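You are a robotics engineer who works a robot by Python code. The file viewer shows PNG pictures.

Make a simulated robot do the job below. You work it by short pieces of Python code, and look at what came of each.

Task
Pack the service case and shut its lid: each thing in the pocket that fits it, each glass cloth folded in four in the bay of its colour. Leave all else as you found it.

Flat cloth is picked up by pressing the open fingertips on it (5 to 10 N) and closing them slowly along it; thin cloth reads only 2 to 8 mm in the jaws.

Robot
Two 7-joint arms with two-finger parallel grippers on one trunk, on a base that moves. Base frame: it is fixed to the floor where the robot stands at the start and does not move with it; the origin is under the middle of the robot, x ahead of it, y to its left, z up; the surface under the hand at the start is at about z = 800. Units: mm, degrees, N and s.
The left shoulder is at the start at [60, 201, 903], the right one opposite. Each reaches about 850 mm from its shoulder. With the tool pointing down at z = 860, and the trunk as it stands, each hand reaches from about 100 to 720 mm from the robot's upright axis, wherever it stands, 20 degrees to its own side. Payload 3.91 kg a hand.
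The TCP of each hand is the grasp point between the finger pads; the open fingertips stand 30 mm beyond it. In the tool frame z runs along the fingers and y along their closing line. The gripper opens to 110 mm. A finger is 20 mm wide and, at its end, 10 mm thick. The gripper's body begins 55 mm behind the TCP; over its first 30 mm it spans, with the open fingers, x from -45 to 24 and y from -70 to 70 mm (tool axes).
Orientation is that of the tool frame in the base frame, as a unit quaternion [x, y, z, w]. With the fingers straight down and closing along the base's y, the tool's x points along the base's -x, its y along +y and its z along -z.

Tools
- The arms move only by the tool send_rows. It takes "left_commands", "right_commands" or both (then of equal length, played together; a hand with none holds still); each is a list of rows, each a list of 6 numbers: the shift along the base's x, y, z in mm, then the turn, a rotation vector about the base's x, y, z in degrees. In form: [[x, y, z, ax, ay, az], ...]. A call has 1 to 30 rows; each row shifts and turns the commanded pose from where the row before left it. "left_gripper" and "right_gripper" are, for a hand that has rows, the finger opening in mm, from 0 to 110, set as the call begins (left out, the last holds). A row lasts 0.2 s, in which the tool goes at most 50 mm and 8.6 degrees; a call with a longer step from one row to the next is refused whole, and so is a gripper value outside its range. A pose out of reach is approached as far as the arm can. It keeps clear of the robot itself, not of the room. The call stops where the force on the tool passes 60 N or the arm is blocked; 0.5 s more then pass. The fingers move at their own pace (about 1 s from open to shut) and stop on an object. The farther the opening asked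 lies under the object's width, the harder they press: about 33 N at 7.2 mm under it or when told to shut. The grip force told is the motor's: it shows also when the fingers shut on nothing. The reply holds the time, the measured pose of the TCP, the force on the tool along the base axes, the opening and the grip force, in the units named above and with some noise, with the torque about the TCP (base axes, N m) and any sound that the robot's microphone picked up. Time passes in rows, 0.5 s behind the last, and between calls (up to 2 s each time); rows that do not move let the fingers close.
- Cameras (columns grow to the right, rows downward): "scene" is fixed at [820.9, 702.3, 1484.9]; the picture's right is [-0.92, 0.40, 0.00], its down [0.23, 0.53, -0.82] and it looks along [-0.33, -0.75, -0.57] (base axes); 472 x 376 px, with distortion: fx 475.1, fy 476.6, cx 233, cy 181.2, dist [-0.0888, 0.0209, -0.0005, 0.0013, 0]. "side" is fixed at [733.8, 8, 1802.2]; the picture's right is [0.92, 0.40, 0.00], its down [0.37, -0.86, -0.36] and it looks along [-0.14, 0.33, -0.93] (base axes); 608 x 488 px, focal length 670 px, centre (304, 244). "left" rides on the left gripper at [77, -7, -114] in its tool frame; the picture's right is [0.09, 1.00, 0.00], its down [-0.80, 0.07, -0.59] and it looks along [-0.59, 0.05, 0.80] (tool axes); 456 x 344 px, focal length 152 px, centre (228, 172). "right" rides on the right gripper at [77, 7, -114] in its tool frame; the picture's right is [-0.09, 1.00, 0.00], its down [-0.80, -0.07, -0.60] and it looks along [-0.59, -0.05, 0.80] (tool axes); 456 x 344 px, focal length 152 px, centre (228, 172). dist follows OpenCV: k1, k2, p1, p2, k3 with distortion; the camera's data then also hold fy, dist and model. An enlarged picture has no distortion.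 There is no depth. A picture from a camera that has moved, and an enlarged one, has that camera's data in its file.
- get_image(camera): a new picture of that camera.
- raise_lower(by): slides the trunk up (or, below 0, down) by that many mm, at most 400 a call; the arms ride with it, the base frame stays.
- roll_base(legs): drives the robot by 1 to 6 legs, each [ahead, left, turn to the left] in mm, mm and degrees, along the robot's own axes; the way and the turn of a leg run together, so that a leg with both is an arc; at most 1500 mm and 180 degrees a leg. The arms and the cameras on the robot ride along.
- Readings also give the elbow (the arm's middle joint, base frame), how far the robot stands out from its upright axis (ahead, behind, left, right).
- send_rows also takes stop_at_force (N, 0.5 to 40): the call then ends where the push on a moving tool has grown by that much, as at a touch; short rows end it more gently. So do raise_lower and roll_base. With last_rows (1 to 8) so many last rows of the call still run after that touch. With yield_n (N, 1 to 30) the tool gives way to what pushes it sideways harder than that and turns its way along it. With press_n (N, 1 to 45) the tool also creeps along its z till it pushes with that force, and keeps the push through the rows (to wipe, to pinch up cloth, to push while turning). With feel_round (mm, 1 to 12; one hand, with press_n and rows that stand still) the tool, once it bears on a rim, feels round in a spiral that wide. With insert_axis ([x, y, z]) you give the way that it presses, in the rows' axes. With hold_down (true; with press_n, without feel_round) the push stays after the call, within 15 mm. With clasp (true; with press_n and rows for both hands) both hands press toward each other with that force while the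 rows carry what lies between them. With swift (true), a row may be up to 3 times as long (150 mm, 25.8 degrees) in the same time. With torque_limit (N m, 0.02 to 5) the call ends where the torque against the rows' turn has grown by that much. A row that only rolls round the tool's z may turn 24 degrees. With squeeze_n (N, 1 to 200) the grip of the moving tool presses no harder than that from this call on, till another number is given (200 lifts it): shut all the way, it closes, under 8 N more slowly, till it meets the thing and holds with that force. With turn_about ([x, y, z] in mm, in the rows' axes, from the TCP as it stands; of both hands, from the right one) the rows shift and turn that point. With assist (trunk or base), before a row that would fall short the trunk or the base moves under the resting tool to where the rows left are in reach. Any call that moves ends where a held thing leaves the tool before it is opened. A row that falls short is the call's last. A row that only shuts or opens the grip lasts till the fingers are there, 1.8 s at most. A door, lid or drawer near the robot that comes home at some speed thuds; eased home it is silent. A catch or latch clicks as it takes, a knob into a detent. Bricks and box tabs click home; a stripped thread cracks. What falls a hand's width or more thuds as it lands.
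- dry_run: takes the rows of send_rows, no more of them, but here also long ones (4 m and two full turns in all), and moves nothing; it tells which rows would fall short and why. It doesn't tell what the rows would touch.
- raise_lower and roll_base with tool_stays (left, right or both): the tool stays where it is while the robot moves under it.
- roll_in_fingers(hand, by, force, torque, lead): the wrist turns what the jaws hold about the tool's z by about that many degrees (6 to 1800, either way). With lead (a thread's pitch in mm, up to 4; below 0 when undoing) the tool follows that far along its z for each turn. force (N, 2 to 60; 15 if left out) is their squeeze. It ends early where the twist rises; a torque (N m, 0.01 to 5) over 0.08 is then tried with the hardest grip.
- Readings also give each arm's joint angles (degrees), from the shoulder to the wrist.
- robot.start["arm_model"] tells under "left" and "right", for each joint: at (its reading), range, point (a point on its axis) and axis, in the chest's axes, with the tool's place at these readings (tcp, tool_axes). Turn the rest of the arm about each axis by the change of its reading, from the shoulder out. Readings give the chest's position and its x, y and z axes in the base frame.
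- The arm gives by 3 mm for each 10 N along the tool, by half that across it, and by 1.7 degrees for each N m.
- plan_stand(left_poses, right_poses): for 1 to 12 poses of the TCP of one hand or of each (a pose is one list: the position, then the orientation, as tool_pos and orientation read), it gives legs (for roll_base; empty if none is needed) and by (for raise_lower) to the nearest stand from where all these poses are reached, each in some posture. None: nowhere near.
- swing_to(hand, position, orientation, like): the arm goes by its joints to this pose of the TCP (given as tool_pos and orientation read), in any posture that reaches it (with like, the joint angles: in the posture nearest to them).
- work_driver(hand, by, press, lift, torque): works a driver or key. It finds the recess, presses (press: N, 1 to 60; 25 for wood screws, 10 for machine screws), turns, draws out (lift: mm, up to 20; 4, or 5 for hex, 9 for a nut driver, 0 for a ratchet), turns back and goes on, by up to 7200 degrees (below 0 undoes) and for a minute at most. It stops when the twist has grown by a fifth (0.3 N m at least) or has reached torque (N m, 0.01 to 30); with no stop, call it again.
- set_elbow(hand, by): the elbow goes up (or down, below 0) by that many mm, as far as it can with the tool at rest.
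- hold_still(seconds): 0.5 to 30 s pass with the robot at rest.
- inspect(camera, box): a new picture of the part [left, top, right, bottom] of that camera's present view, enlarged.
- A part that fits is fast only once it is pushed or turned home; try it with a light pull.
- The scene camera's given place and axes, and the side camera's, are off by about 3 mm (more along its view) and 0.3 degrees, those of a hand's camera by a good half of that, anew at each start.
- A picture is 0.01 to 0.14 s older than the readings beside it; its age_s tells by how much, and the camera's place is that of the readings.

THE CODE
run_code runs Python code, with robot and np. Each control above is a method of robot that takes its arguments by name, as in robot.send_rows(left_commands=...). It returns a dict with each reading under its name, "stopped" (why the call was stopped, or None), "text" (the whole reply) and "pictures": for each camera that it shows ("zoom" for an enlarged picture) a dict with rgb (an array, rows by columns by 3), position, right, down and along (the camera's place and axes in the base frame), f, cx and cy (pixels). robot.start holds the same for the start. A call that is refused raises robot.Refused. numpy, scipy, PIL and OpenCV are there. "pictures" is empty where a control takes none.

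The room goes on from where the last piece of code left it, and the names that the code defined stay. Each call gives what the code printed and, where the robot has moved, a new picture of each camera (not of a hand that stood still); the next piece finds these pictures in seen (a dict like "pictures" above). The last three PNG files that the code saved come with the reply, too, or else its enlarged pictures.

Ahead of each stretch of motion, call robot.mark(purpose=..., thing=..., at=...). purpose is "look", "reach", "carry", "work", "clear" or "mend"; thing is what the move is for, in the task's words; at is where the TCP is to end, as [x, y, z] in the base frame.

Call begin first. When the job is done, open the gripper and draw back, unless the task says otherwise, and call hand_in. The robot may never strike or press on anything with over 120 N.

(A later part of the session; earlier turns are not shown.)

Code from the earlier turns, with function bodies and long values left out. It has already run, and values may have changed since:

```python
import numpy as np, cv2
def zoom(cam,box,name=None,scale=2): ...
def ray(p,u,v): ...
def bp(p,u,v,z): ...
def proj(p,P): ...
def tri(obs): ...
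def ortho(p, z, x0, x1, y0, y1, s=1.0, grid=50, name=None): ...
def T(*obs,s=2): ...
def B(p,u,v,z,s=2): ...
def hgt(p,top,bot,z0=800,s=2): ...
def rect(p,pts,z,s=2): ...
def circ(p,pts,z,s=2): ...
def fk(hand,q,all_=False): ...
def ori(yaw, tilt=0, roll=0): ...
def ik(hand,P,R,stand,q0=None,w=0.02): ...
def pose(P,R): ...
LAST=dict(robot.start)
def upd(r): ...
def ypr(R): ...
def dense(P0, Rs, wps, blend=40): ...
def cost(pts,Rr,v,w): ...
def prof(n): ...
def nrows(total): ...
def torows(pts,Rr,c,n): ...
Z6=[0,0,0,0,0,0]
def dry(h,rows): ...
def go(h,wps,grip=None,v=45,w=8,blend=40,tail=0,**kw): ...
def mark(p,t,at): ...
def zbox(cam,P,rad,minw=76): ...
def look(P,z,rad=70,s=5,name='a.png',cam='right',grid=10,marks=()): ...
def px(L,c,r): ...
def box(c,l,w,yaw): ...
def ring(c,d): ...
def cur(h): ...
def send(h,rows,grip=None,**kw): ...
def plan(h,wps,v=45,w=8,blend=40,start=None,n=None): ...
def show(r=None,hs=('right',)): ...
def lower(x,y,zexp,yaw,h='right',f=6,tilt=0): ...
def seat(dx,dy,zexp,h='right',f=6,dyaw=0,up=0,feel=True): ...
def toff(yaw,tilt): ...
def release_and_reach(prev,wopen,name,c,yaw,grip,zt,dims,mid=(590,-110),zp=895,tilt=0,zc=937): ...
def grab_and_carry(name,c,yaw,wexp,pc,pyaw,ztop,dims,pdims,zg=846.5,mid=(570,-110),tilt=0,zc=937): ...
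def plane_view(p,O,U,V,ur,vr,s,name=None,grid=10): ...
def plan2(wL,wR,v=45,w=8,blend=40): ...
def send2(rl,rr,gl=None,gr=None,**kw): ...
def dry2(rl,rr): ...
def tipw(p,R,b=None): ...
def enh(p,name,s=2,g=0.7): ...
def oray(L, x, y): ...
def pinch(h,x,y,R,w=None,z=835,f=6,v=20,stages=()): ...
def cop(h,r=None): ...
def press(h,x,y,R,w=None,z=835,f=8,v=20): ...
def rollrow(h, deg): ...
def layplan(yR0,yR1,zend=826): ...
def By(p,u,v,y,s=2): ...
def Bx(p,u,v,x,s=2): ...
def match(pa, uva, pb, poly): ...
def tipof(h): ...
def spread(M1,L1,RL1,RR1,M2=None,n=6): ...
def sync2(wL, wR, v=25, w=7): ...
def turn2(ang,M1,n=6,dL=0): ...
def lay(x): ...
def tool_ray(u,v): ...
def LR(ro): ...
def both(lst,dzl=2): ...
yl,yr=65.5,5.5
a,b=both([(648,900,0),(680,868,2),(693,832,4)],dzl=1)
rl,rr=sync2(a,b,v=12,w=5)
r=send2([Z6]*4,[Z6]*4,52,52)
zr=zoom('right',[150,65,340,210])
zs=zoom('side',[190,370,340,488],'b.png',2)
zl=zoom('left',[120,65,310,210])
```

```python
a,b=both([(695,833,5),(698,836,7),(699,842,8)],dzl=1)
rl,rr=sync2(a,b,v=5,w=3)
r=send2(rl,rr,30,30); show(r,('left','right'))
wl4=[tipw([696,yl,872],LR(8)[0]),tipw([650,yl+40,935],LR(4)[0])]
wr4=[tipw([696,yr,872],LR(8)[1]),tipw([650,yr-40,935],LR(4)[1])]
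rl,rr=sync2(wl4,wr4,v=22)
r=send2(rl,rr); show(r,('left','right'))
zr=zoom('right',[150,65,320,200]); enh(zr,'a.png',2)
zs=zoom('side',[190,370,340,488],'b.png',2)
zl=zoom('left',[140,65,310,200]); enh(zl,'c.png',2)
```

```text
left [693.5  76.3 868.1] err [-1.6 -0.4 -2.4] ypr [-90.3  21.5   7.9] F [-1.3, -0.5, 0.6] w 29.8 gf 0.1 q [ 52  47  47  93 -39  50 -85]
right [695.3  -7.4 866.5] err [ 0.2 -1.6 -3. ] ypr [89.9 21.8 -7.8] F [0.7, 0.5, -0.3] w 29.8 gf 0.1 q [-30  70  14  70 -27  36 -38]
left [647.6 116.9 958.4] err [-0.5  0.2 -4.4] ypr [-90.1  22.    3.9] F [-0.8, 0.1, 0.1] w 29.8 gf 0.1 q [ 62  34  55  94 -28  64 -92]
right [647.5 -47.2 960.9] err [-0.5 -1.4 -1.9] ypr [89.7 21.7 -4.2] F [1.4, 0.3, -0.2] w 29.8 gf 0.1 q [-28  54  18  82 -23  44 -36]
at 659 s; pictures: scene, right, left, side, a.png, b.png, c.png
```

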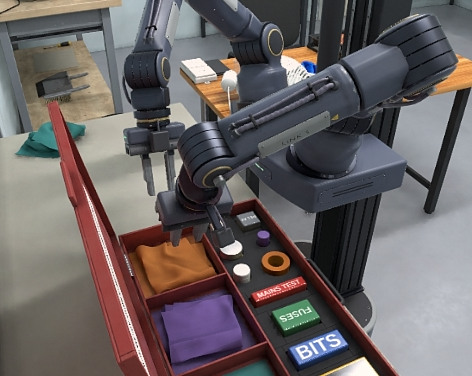

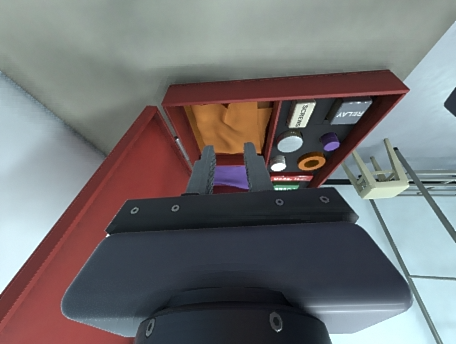

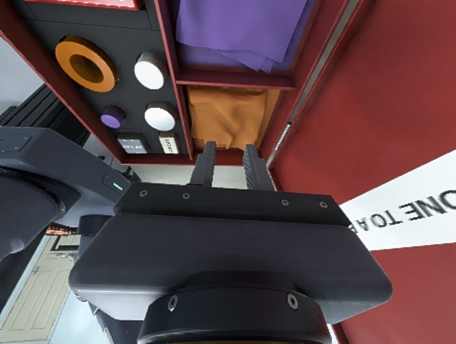

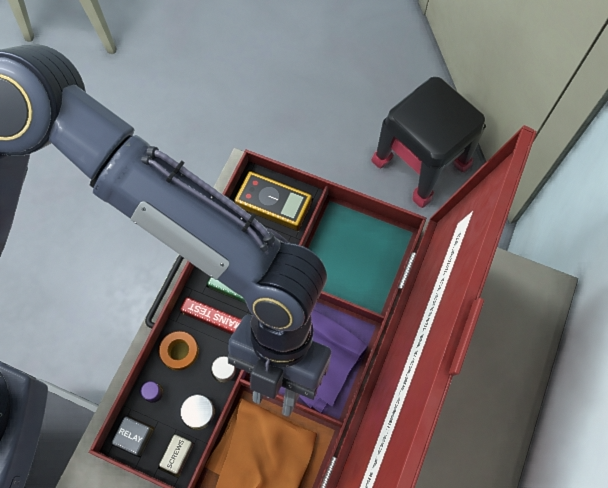

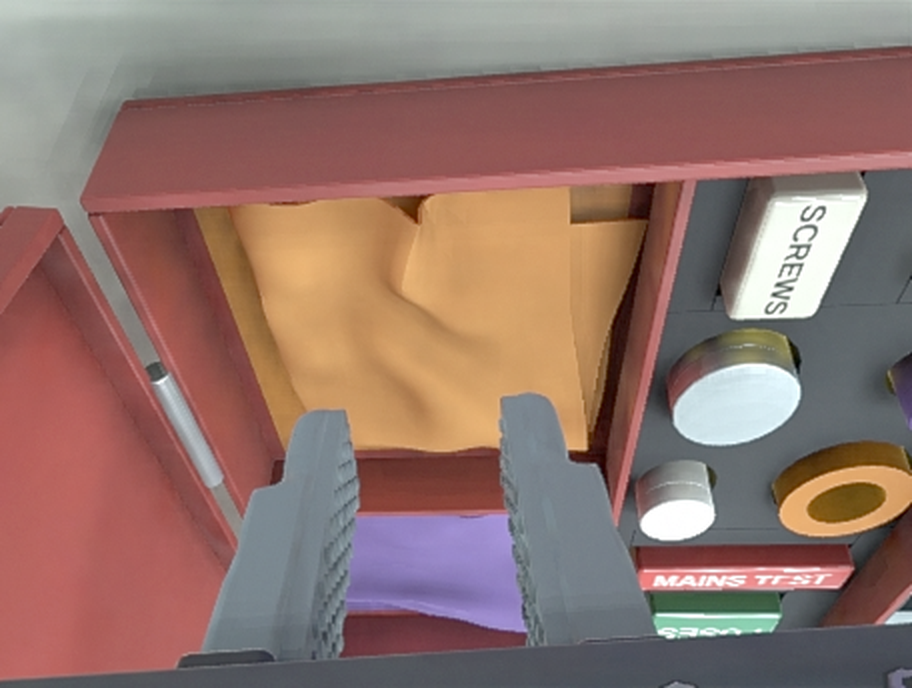

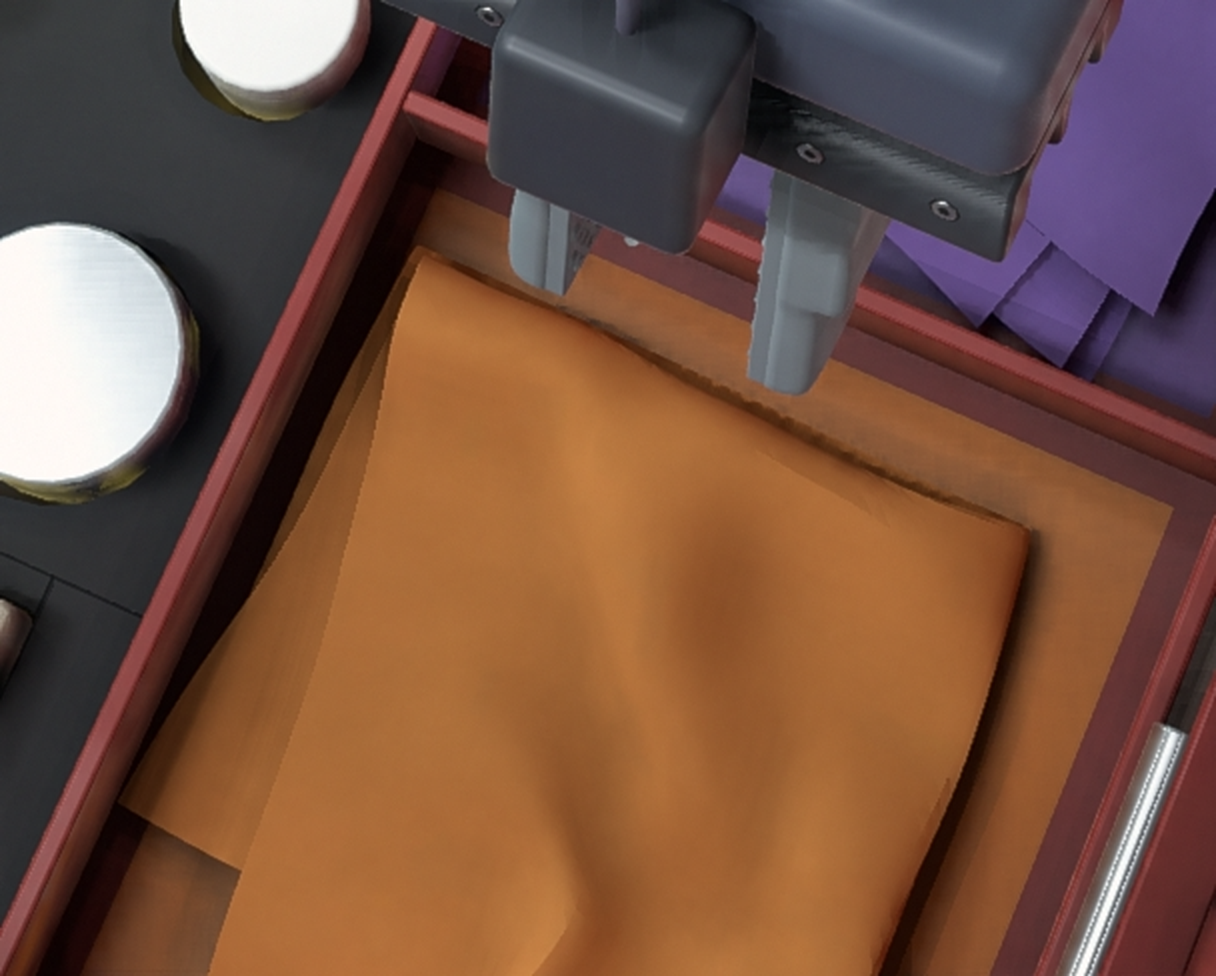

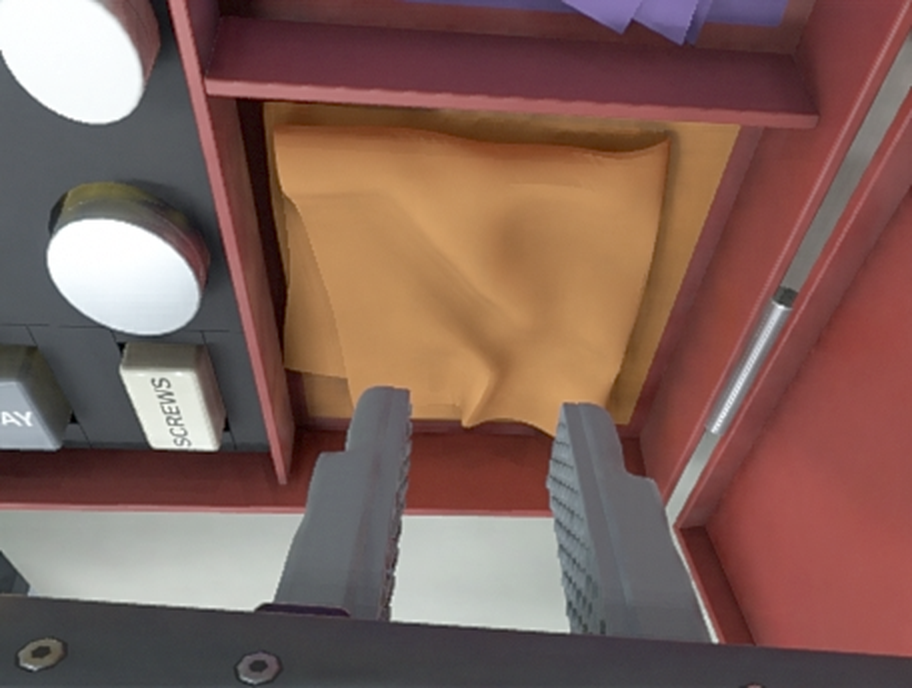

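```python
zc=zoom('scene',[125,225,225,305]); enh(zc,'a.png',2,0.9)
print(B(zs,120,803,810),B(zs,1028,530,812),B(zs,420,250,810))
```

```text
[585.4  -0.1 810. ] [712.4 104.2 812. ] [593. 106. 810.]
at 659 s; pictures: a.png
```

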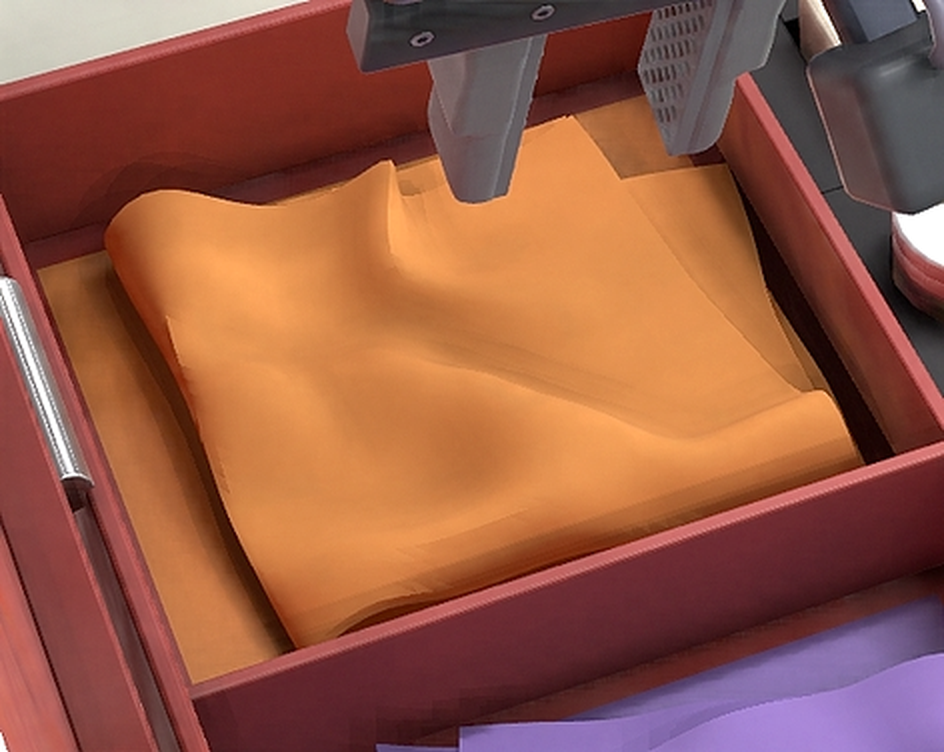

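```python
a=B(zc,570,117,811); b=B(zc,725,165,810); print(a,b,np.linalg.norm(a-b))
print('pleat tip',T((zc,388,161),(zl,468,427),(zr,420,222)))
print('loop top', match(zc,(165,191),zr,[(235,207),(300,203)]))
print('crease end top',T((zc,822,392),(zl,283,190)))
```

```text
[610.4 -28.6 811. ] [583.4  -0.3 810. ] 39.1265894245844
pleat tip (array([658. , -11.8, 828.9]), [array([-2. ,  0.3]), array([-3.6, -0.5]), array([-3.4,  0.8])])
loop top (np.float64(0.4), array([704.6, -21.1, 829.6]), array([257., 206.]))
crease end top (array([599.1,  95.4, 834.1]), [array([-4.2, -1.2]), array([-2.8, -2.2])])
at 659 s; pictures: none, as the robot has not moved
```

```python
mark('work','orange glass cloth',[615,-12,840])
Rs=ori(90,8)
rows=plan('right',[tipw([632,-14,850],Rs,12),tipw([631,-12,815],Rs)],v=25)
r=send('right',rows,0); show(r)
r=send('right',[Z6]*3,press_n=3); show(r)
zc=zoom('scene',[125,225,225,305]); enh(zc,'a.png',2,0.9)
zr=zoom('right',[160,85,320,205]); enh(zr,'b.png',2)
```

```text
right [631.4 -16.5 843.6] err [ 0.4 -0.4 -1.1] ypr [89.9  7.8 -0.1] F [-0.6, -0.5, 0.6] w 0.1 gf 25.7 q [-37  72  11  71 -26  49 -30]
right [632.5 -16.5 840.6] err [0. 0. 0.] ypr [89.8  7.8 -0.2] F [-0.2, -0.6, 5.0] w 0.1 gf 25.0 q [-37  72  11  70 -26  49 -30]
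at 662 s; pictures: scene, right, side, a.png, b.png
```

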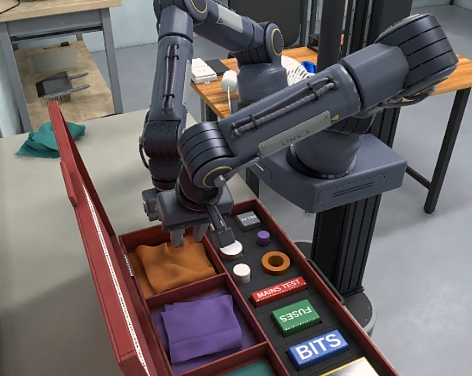

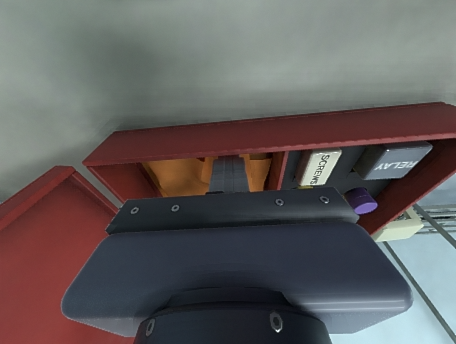

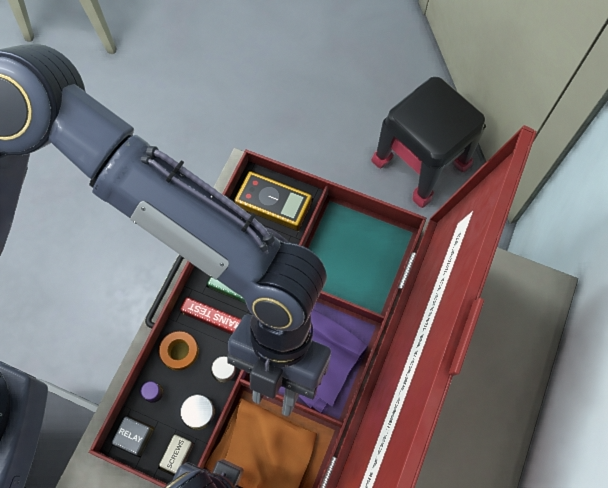

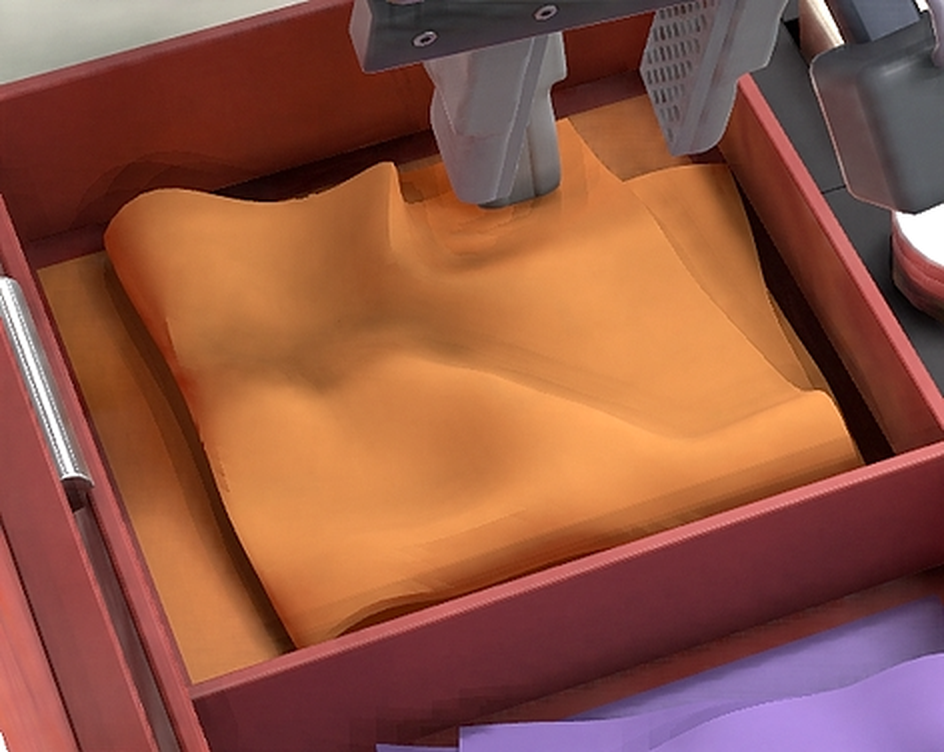

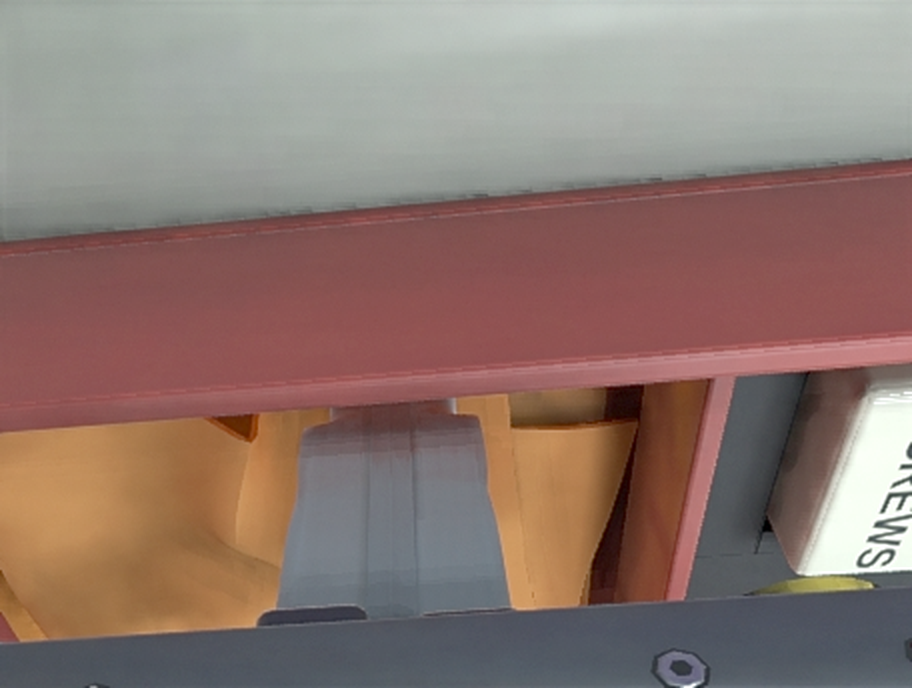

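```python
r=send('right',[[-3,0.8,0,0,0,0]]*5,press_n=3); show(r)
zc=zoom('scene',[125,225,225,305]); enh(zc,'a.png',2,0.9)
zr=zoom('right',[160,85,320,205]); enh(zr,'b.png',2)
```

```text
right [617.  -12.1 841.2] err [0. 0. 0.] ypr [89.9  7.8 -0.2] F [1.0, 0.4, 2.8] w 0.1 gf 25.8 q [-38  71  11  73 -26  48 -28]
at 663 s; pictures: scene, right, side, a.png, b.png
```

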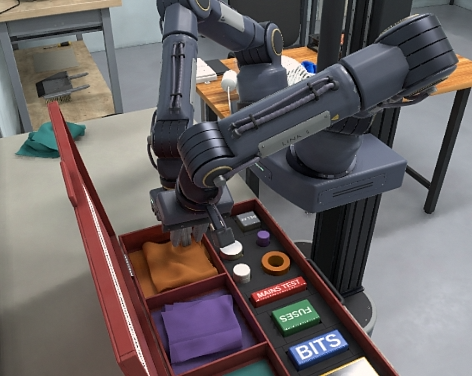

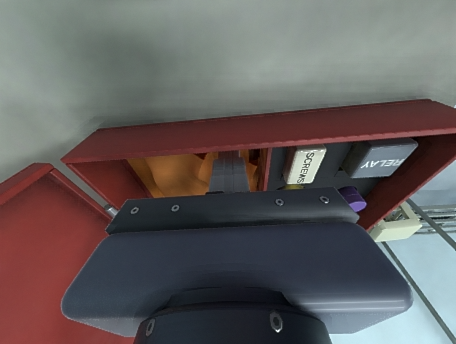

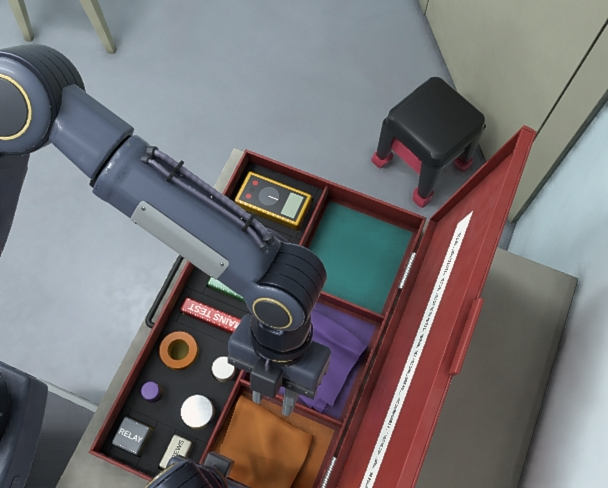

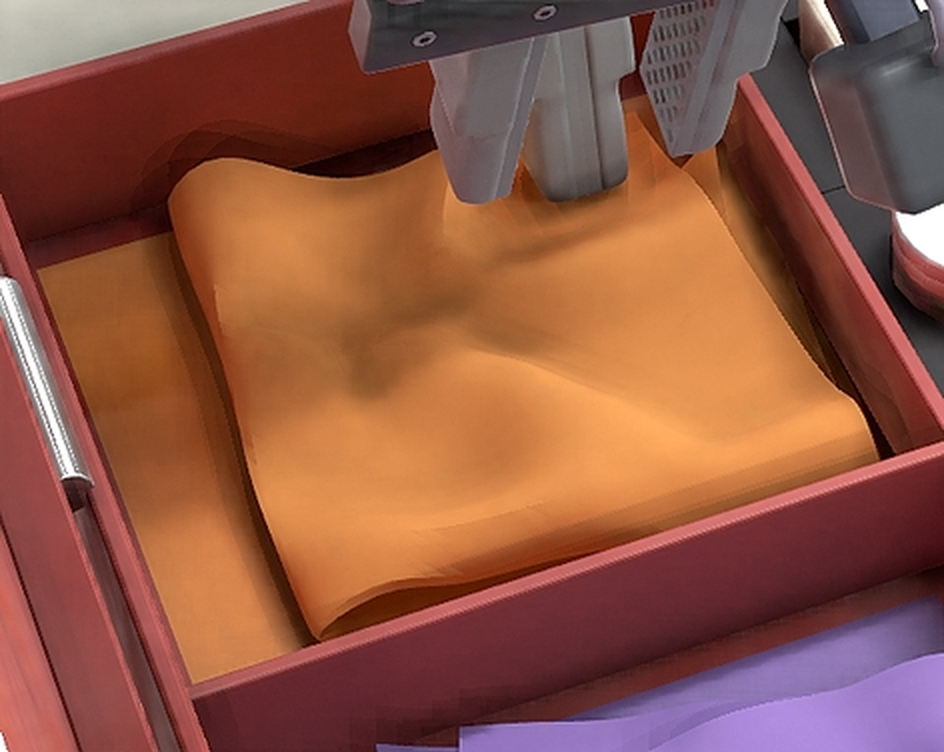

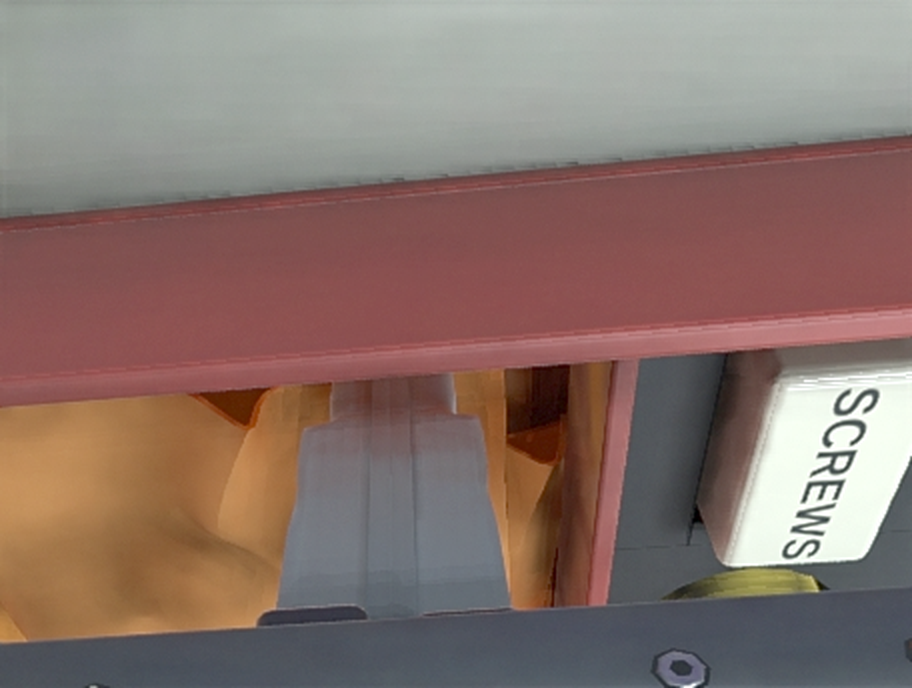

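```python
zt=zoom('scene',[10,110,90,174]); enh(zt,'a.png',2,0.7)
```

```text
at 663 s; pictures: a.png
```

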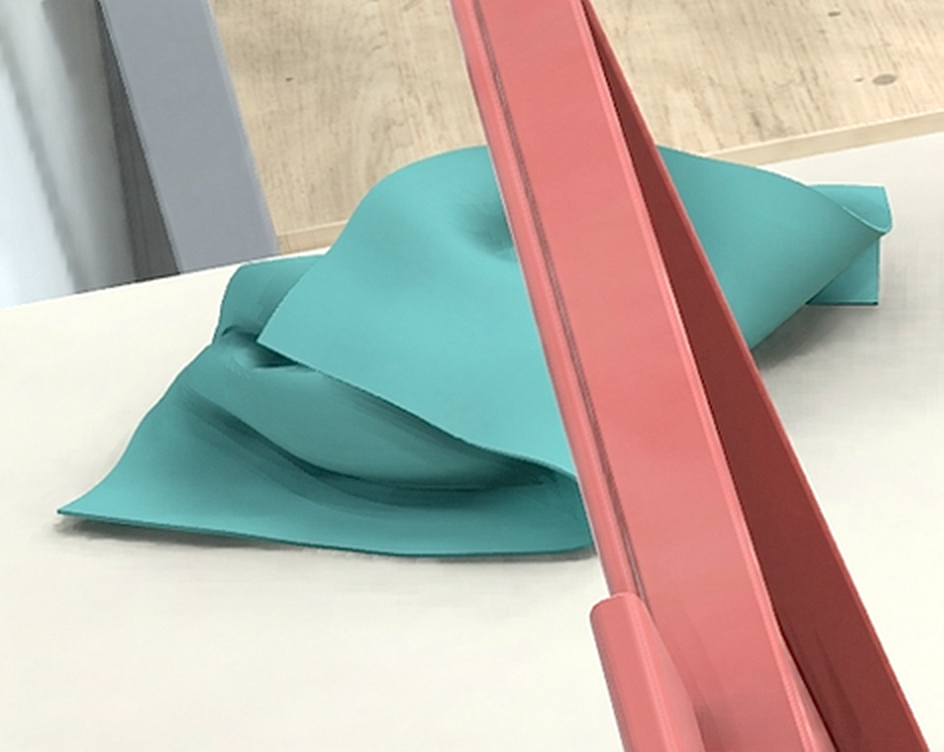

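```python
mark('reach','teal glass cloth',[720,-520,975])
rows=plan('right',[([618,-14,900],ori(90,8),15),([640,-150,960],ori(70,8)),([720,-510,975],ori(10,12))],v=45)
d=robot.dry_run(right_commands=rows); print(d['text'][:200])
r=send('right',rows,30); show(r)
zc=zoom('scene',[125,225,225,305]); enh(zc,'a.png',2,0.9)
zr=zoom('right',[130,50,370,230]); enh(zr,'b.png',2)
zt=zoom('scene',[10,110,90,174]); enh(zt,'c.png',2,0.7)
```

```text
every row is in reach
right [ 720.  -510.9  970.7] err [ 0.  -0.9 -4.3] ypr [10.2 12.1 -0. ] F [-0.2, 0.1, -0.1] w 29.9 gf 0.0 q [ -2  28 -12  92 -14  46 -12]
at 667 s; pictures: scene, right, side, a.png, b.png, c.png
```

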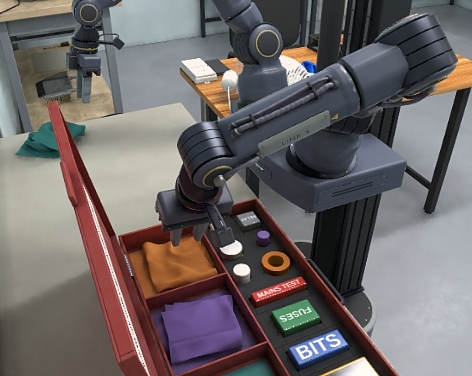

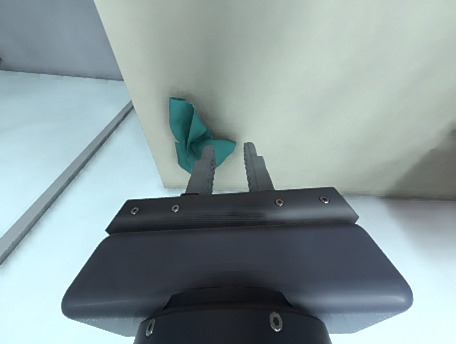

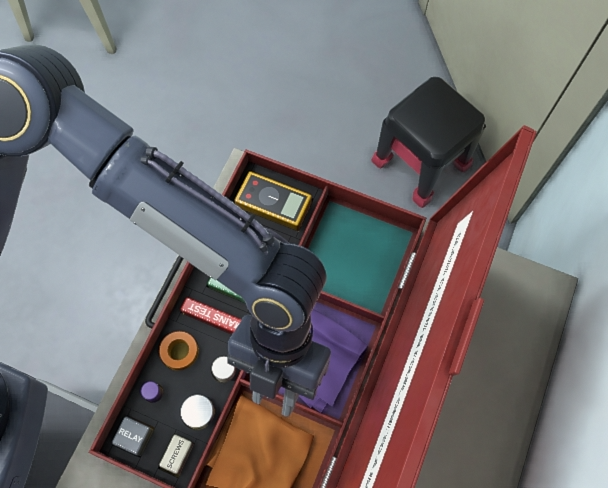

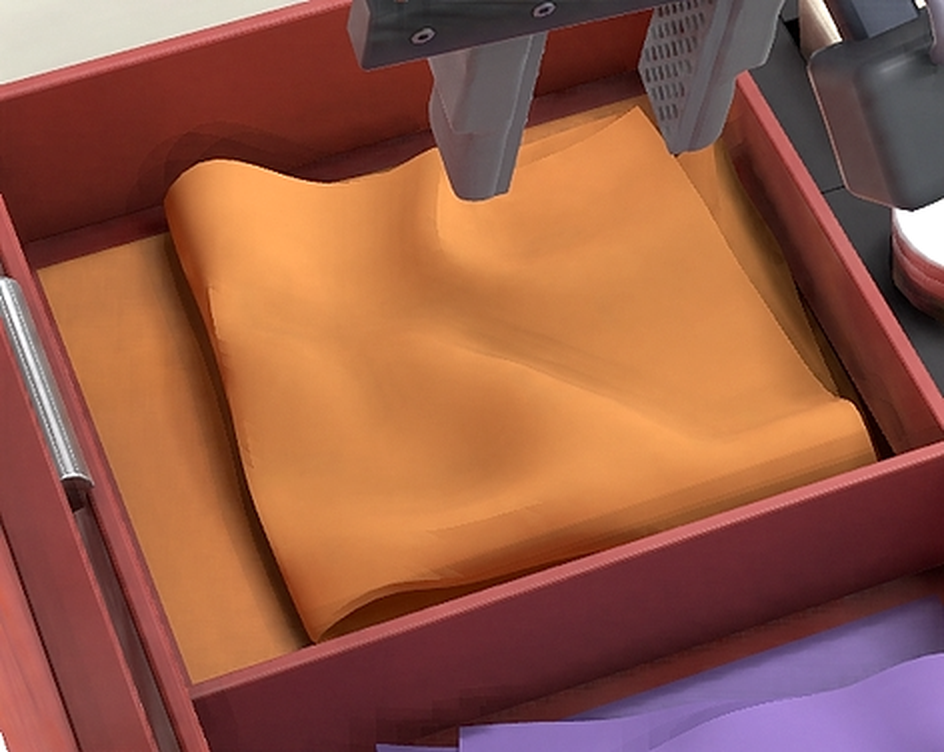

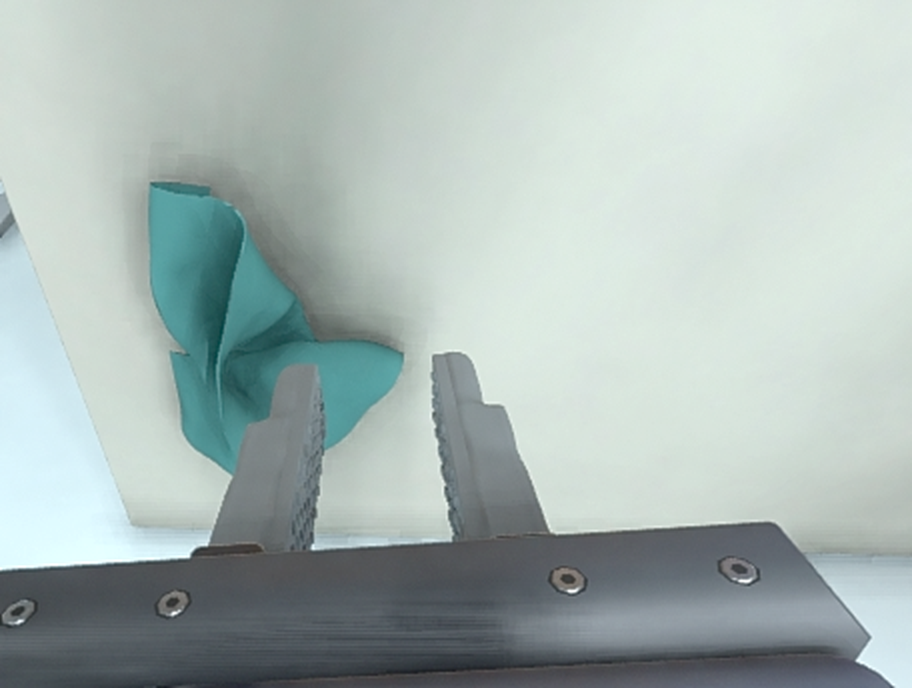

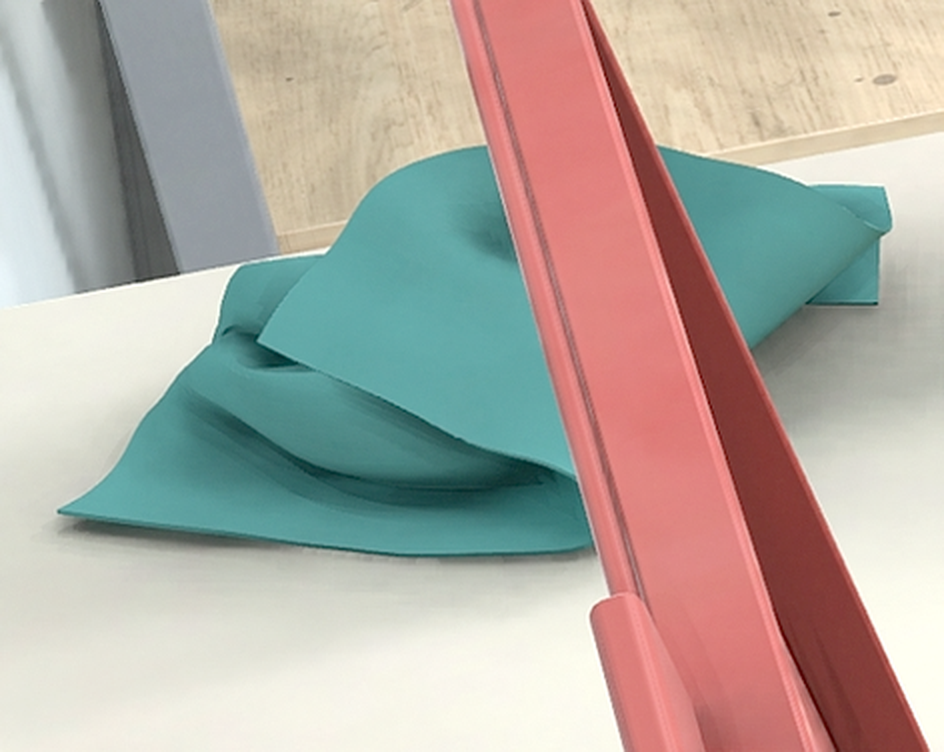

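```python
zr=zoom('right',[140,88,255,178]); enh(zr,'a.png',2,0.55)
print('orange A',B(zc,640,108,812))
print('P1',B(zt,57,513,806),'P3',B(zt,878,303,802),'P2',B(zt,258,340,825))
```

```text
orange A [595.1 -24.  812. ]
P1 [ 932.8 -547.7  806. ] P3 [ 733.9 -580.   802. ] P2 [ 880.1 -579.7  825. ]
at 667 s; pictures: a.png
```

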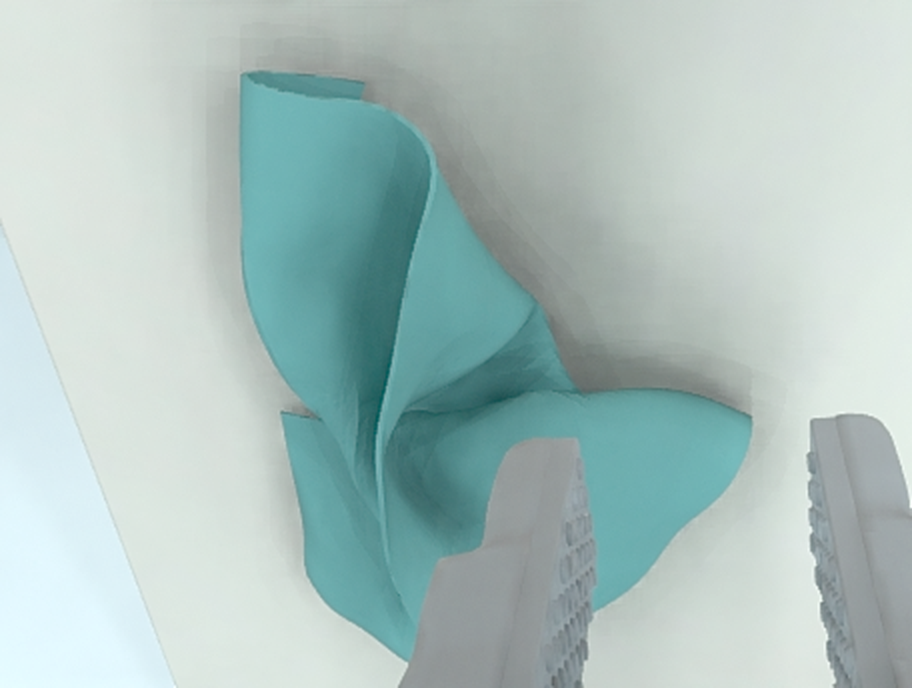

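```python
for uv,z in (((57,513),806),((230,535),804),((400,555),802),((590,548),802),((100,480),804),((135,425),806),((190,370),815),((215,338),822),((250,470),804),((330,505),804)):
    print(uv,B(zt,*uv,z))
print('P4',B(zr,282,412,803),'fold',B(zr,750,420,812),'P3',B(zr,362,82,802))
st=(195,-220,0,150)
q=np.array(LAST['right_joint angles'])
for yaw,tilt in ((90,0),(-90,0),(60,0),(60,10),(60,20),(45,15),(45,25),(0,15),(0,25),(-45,15),(-45,25),(-60,20)):
    R=ori(yaw,tilt); P=tipw([900,-548,801],R)[0]
    print(yaw,tilt,ik('right',P,R,st,q))
```

```text
(57, 513) [ 932.8 -547.7  806. ]
(230, 535) [ 895.6 -523.9  804. ]
(400, 555) [ 859.1 -501.5  802. ]
(590, 548) [ 817.  -486.4  802. ]
(100, 480) [ 922.7 -563.6  804. ]
(135, 425) [ 913.  -584.3  806. ]
(190, 370) [ 897.6 -590.1  815. ]
(215, 338) [ 890.1 -590.9  822. ]
(250, 470) [ 888.8 -553.8  804. ]
(330, 505) [ 872.3 -528.7  804. ]
P4 [ 828.6 -611.   803. ] fold [ 814.1 -482.5  812. ] P3 [ 736.6 -578.8  802. ]
90 0 (array([  11.,   87.,   -8.,    2.,  -12.,   87., -101.]), np.float64(6.1), np.float64(0.8), array([ 585., -488., 1050.]))
-90 0 (array([ 11.,  87.,  -9.,   2., -10.,  87.,  79.]), np.float64(6.1), np.float64(0.8), array([ 585., -488., 1050.]))
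60 0 (array([ 11.,  87.,  -8.,   2., -12.,  87., -71.]), np.float64(6.1), np.float64(0.8), array([ 585., -488., 1050.]))
60 10 (array([ 14.,  81.,  -1.,  12.,  -9.,  80., -74.]), np.float64(0.1), np.float64(0.0), array([ 578., -516., 1073.]))
60 20 (array([ 19.,  76.,   6.,  22.,  -6.,  72., -78.]), np.float64(0.0), np.float64(0.0), array([ 564., -550., 1093.]))
45 15 (array([ 16.,  72.,   2.,  31.,  -9.,  65., -60.]), np.float64(0.0), np.float64(0.0), array([ 563., -541., 1119.]))
45 25 (array([ 22.,  68.,  10.,  41.,  -6.,  55., -65.]), np.float64(0.0), np.float64(0.0), array([ 544., -576., 1131.]))
0 15 (array([  9.,  67.,  -9.,  46., -10.,  50.,  -9.]), np.float64(0.0), np.float64(0.0), array([ 560., -512., 1163.]))
0 25 (array([  9.,  61.,  -9.,  60., -10.,  31.,  -9.]), np.float64(0.0), np.float64(0.0), array([ 545., -523., 1191.]))
-45 15 (array([  1.,  72., -23.,  41.,  -9.,  55.,  42.]), np.float64(0.0), np.float64(0.0), array([ 574., -462., 1152.]))
-45 25 (array([ -7.,  70., -33.,  54.,  -9.,  40.,  48.]), np.float64(0.0), np.float64(0.0), array([ 568., -424., 1176.]))
-60 20 (array([ -3.,  74., -30.,  41., -10.,  55.,  61.]), np.float64(0.0), np.float64(0.0), array([ 578., -436., 1148.]))
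at 667 s; pictures: none, as the robot has not moved
```

```python
Rg=ori(-76,13)
for z in (801,860): print(ik('right',tipw([903,-560,z],Rg)[0],Rg,st,q))
mark('reach','teal glass cloth',tipw([903,-560,801],Rg)[0])
rows=plan('right',[tipw([903,-560,866],Rg)],v=35)
d=robot.dry_run(right_commands=rows); print(d['text'][:200])
r=send('right',rows,28); show(r)
zr=zoom('right',[165,85,305,190]); enh(zr,'a.png',2,0.6)
zt=zoom('scene',[5,110,85,174]); enh(zt,'c.png',2,0.7)
```

```text
(array([  5.,  82., -21.,  17., -12.,  75.,  71.]), np.float64(0.1), np.float64(0.0), array([ 587., -467., 1089.]))
(array([  3.,  77., -20.,  16., -12.,  80.,  70.]), np.float64(0.1), np.float64(0.0), array([ 582., -467., 1117.]))
every row is in reach
right [ 899.7 -553.1  893. ] err [-1.7  0.4 -2.3] ypr [-76.1  13.2  -0.2] F [-0.8, 0.1, 0.5] w 28.1 gf 0.1 q [  1  76 -32  19  -1  79  68]
at 670 s; pictures: scene, right, side, a.png, c.png
```

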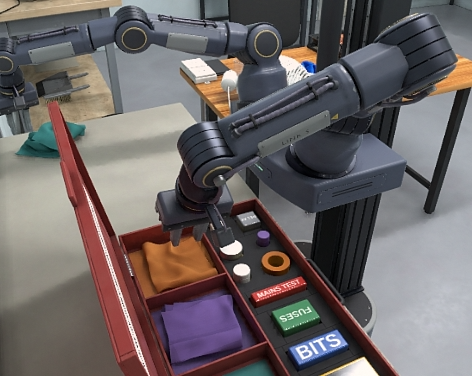

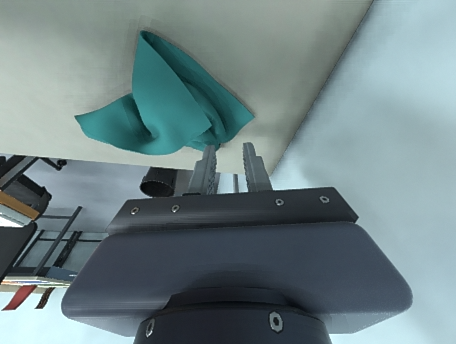

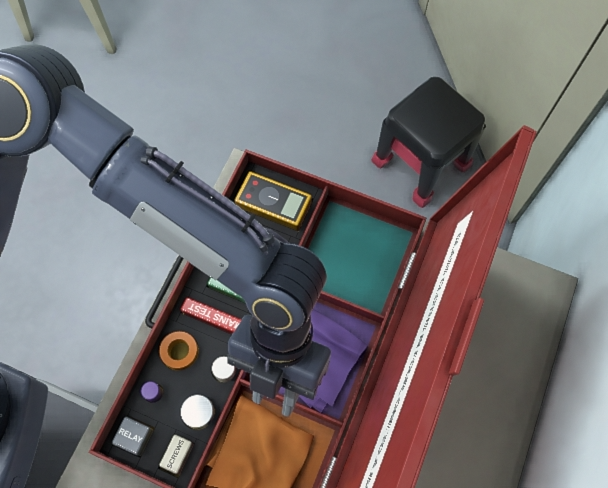

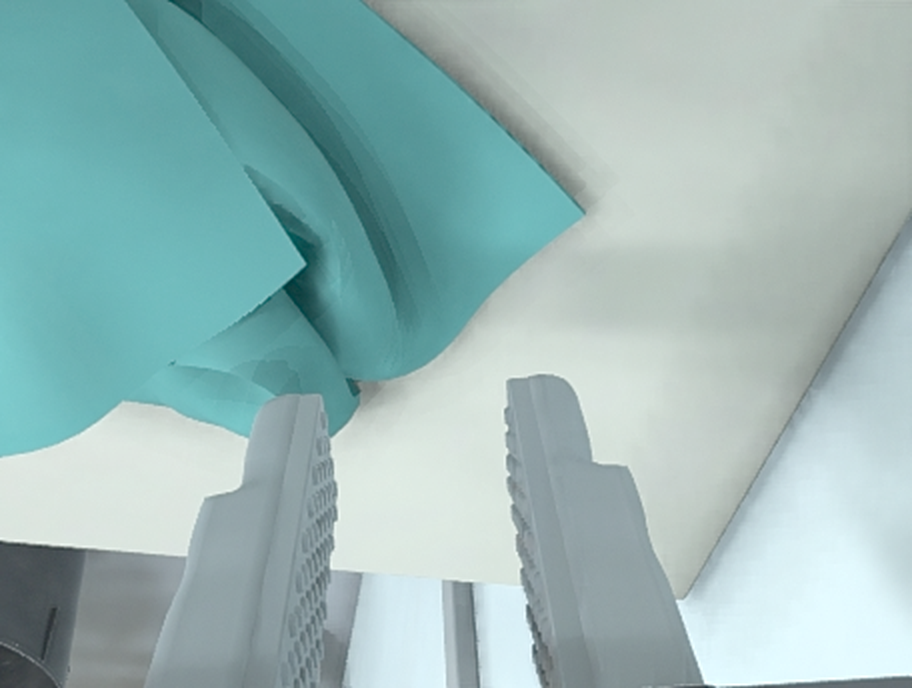

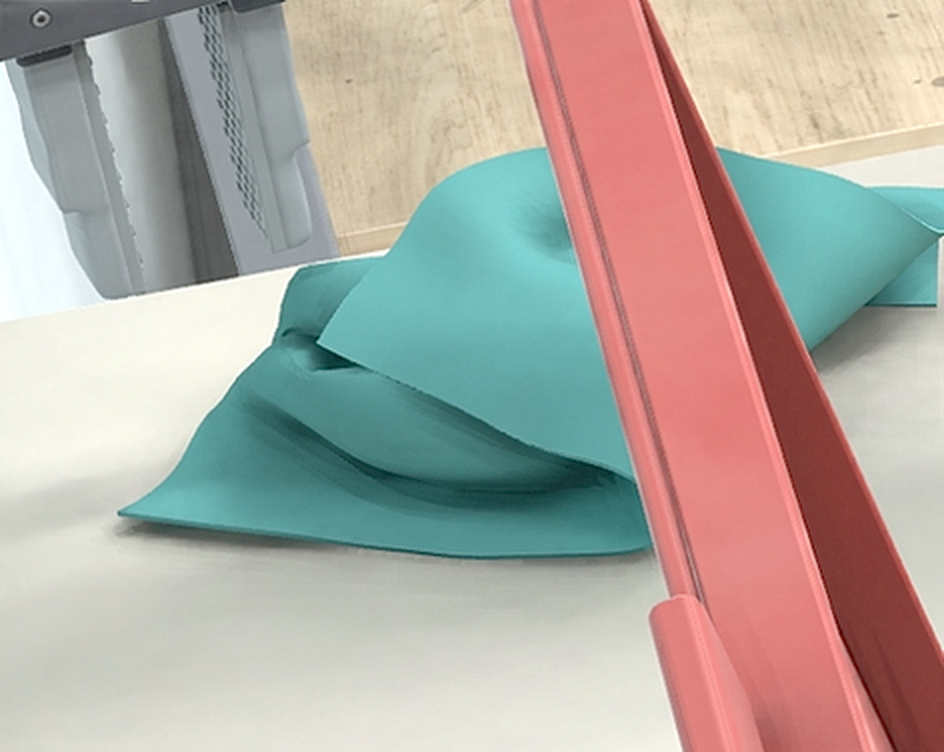

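```python
print('P1',T((zr,585,212),(zt,118,513)))
print('P2',T((zr,305,263),(zt,318,341)))
for uv,z in (((480,100),804),((380,5),803),((520,262),803),((470,325),803),((400,375),808),((395,290),808),((365,215),808),((320,150),808),((250,70),808)):
    print(uv,B(zr,*uv,z))
```

```text
P1 (array([ 934.1, -548.8,  806.1]), [array([-3.7, -1.5]), array([-3.6, -0.3])])
P2 (array([ 880.3, -545.8,  842.3]), [array([-5.5, -0.2]), array([-3.9,  1.1])])
(480, 100) [ 910.9 -531.8  804. ]
(380, 5) [ 890.7 -519.   803. ]
(520, 262) [ 926.5 -564.   803. ]
(470, 325) [ 919.3 -581.1  803. ]
(400, 375) [ 905.4 -593.2  808. ]
(395, 290) [ 901.  -571.3  808. ]
(365, 215) [ 892.7 -555.3  808. ]
(320, 150) [ 882.8 -543.6  808. ]
(250, 70) [ 869.5 -531.   808. ]
at 670 s; pictures: none, as the robot has not moved
```

```python
Rg=ori(-122,-10)
q=np.array(LAST['right_joint angles'])
print(ik('right',tipw([903.5,-539,801],Rg)[0],Rg,st,q))
rows=plan('right',[tipw([905,-538,835],Rg,10),tipw([904,-539,809],Rg)],v=20,w=8)
d=robot.dry_run(right_commands=rows); print(d['text'][:300])
```

```text
(array([ 11.,  82., -23.,  12.,  12.,  79., 107.]), np.float64(0.0), np.float64(0.0), array([ 582., -500., 1075.]))
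every row is in reach
at 670 s; pictures: scene, side
```

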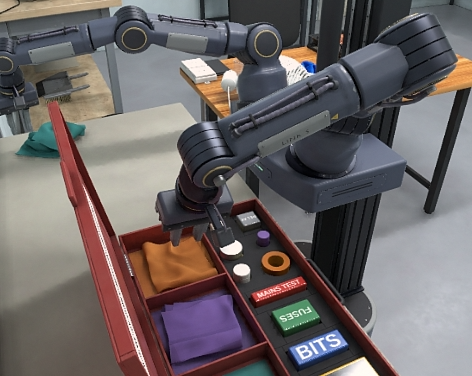

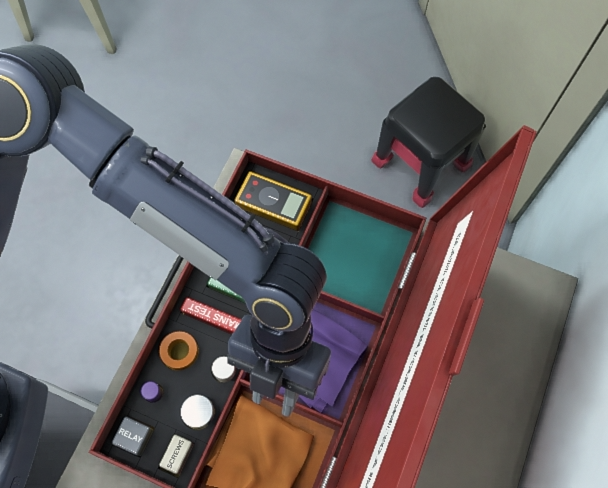

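```python
Rg=ori(-122,-12)
mark('reach','teal glass cloth',tipw([904,-539,802],Rg)[0])
rows=plan('right',[tipw([906,-537,848],Rg,10),tipw([905,-539,808],Rg)],v=20,w=8)
r=send('right',rows,30); show(r)
r=send('right',[Z6]*4,press_n=7); show(r); print(cop('right'))
zr=zoom('right',[175,95,295,185]); enh(zr,'a.png',2,0.6)
zt=zoom('scene',[5,110,85,174]); enh(zt,'c.png',2,0.7)
```

```text
right [ 899.9 -545.6  836.1] err [-1.8 -1.4 -1.2] ypr [-122.   -12.    -0.2] F [0.1, -0.5, 0.9] w 30.0 gf 0.1 q [ 11  80 -22  15  14  77 105]
right [ 901.8 -543.7  833.5] err [0. 0. 0.] ypr [-121.9  -12.     0. ] F [0.7, 0.1, 5.7] w 30.0 gf 0.0 q [ 12  80 -22  14  14  77 105]
(np.float64(-4.7), np.float64(-20.5), np.float64(5.5))
at 674 s; pictures: scene, right, side, a.png, c.png
```

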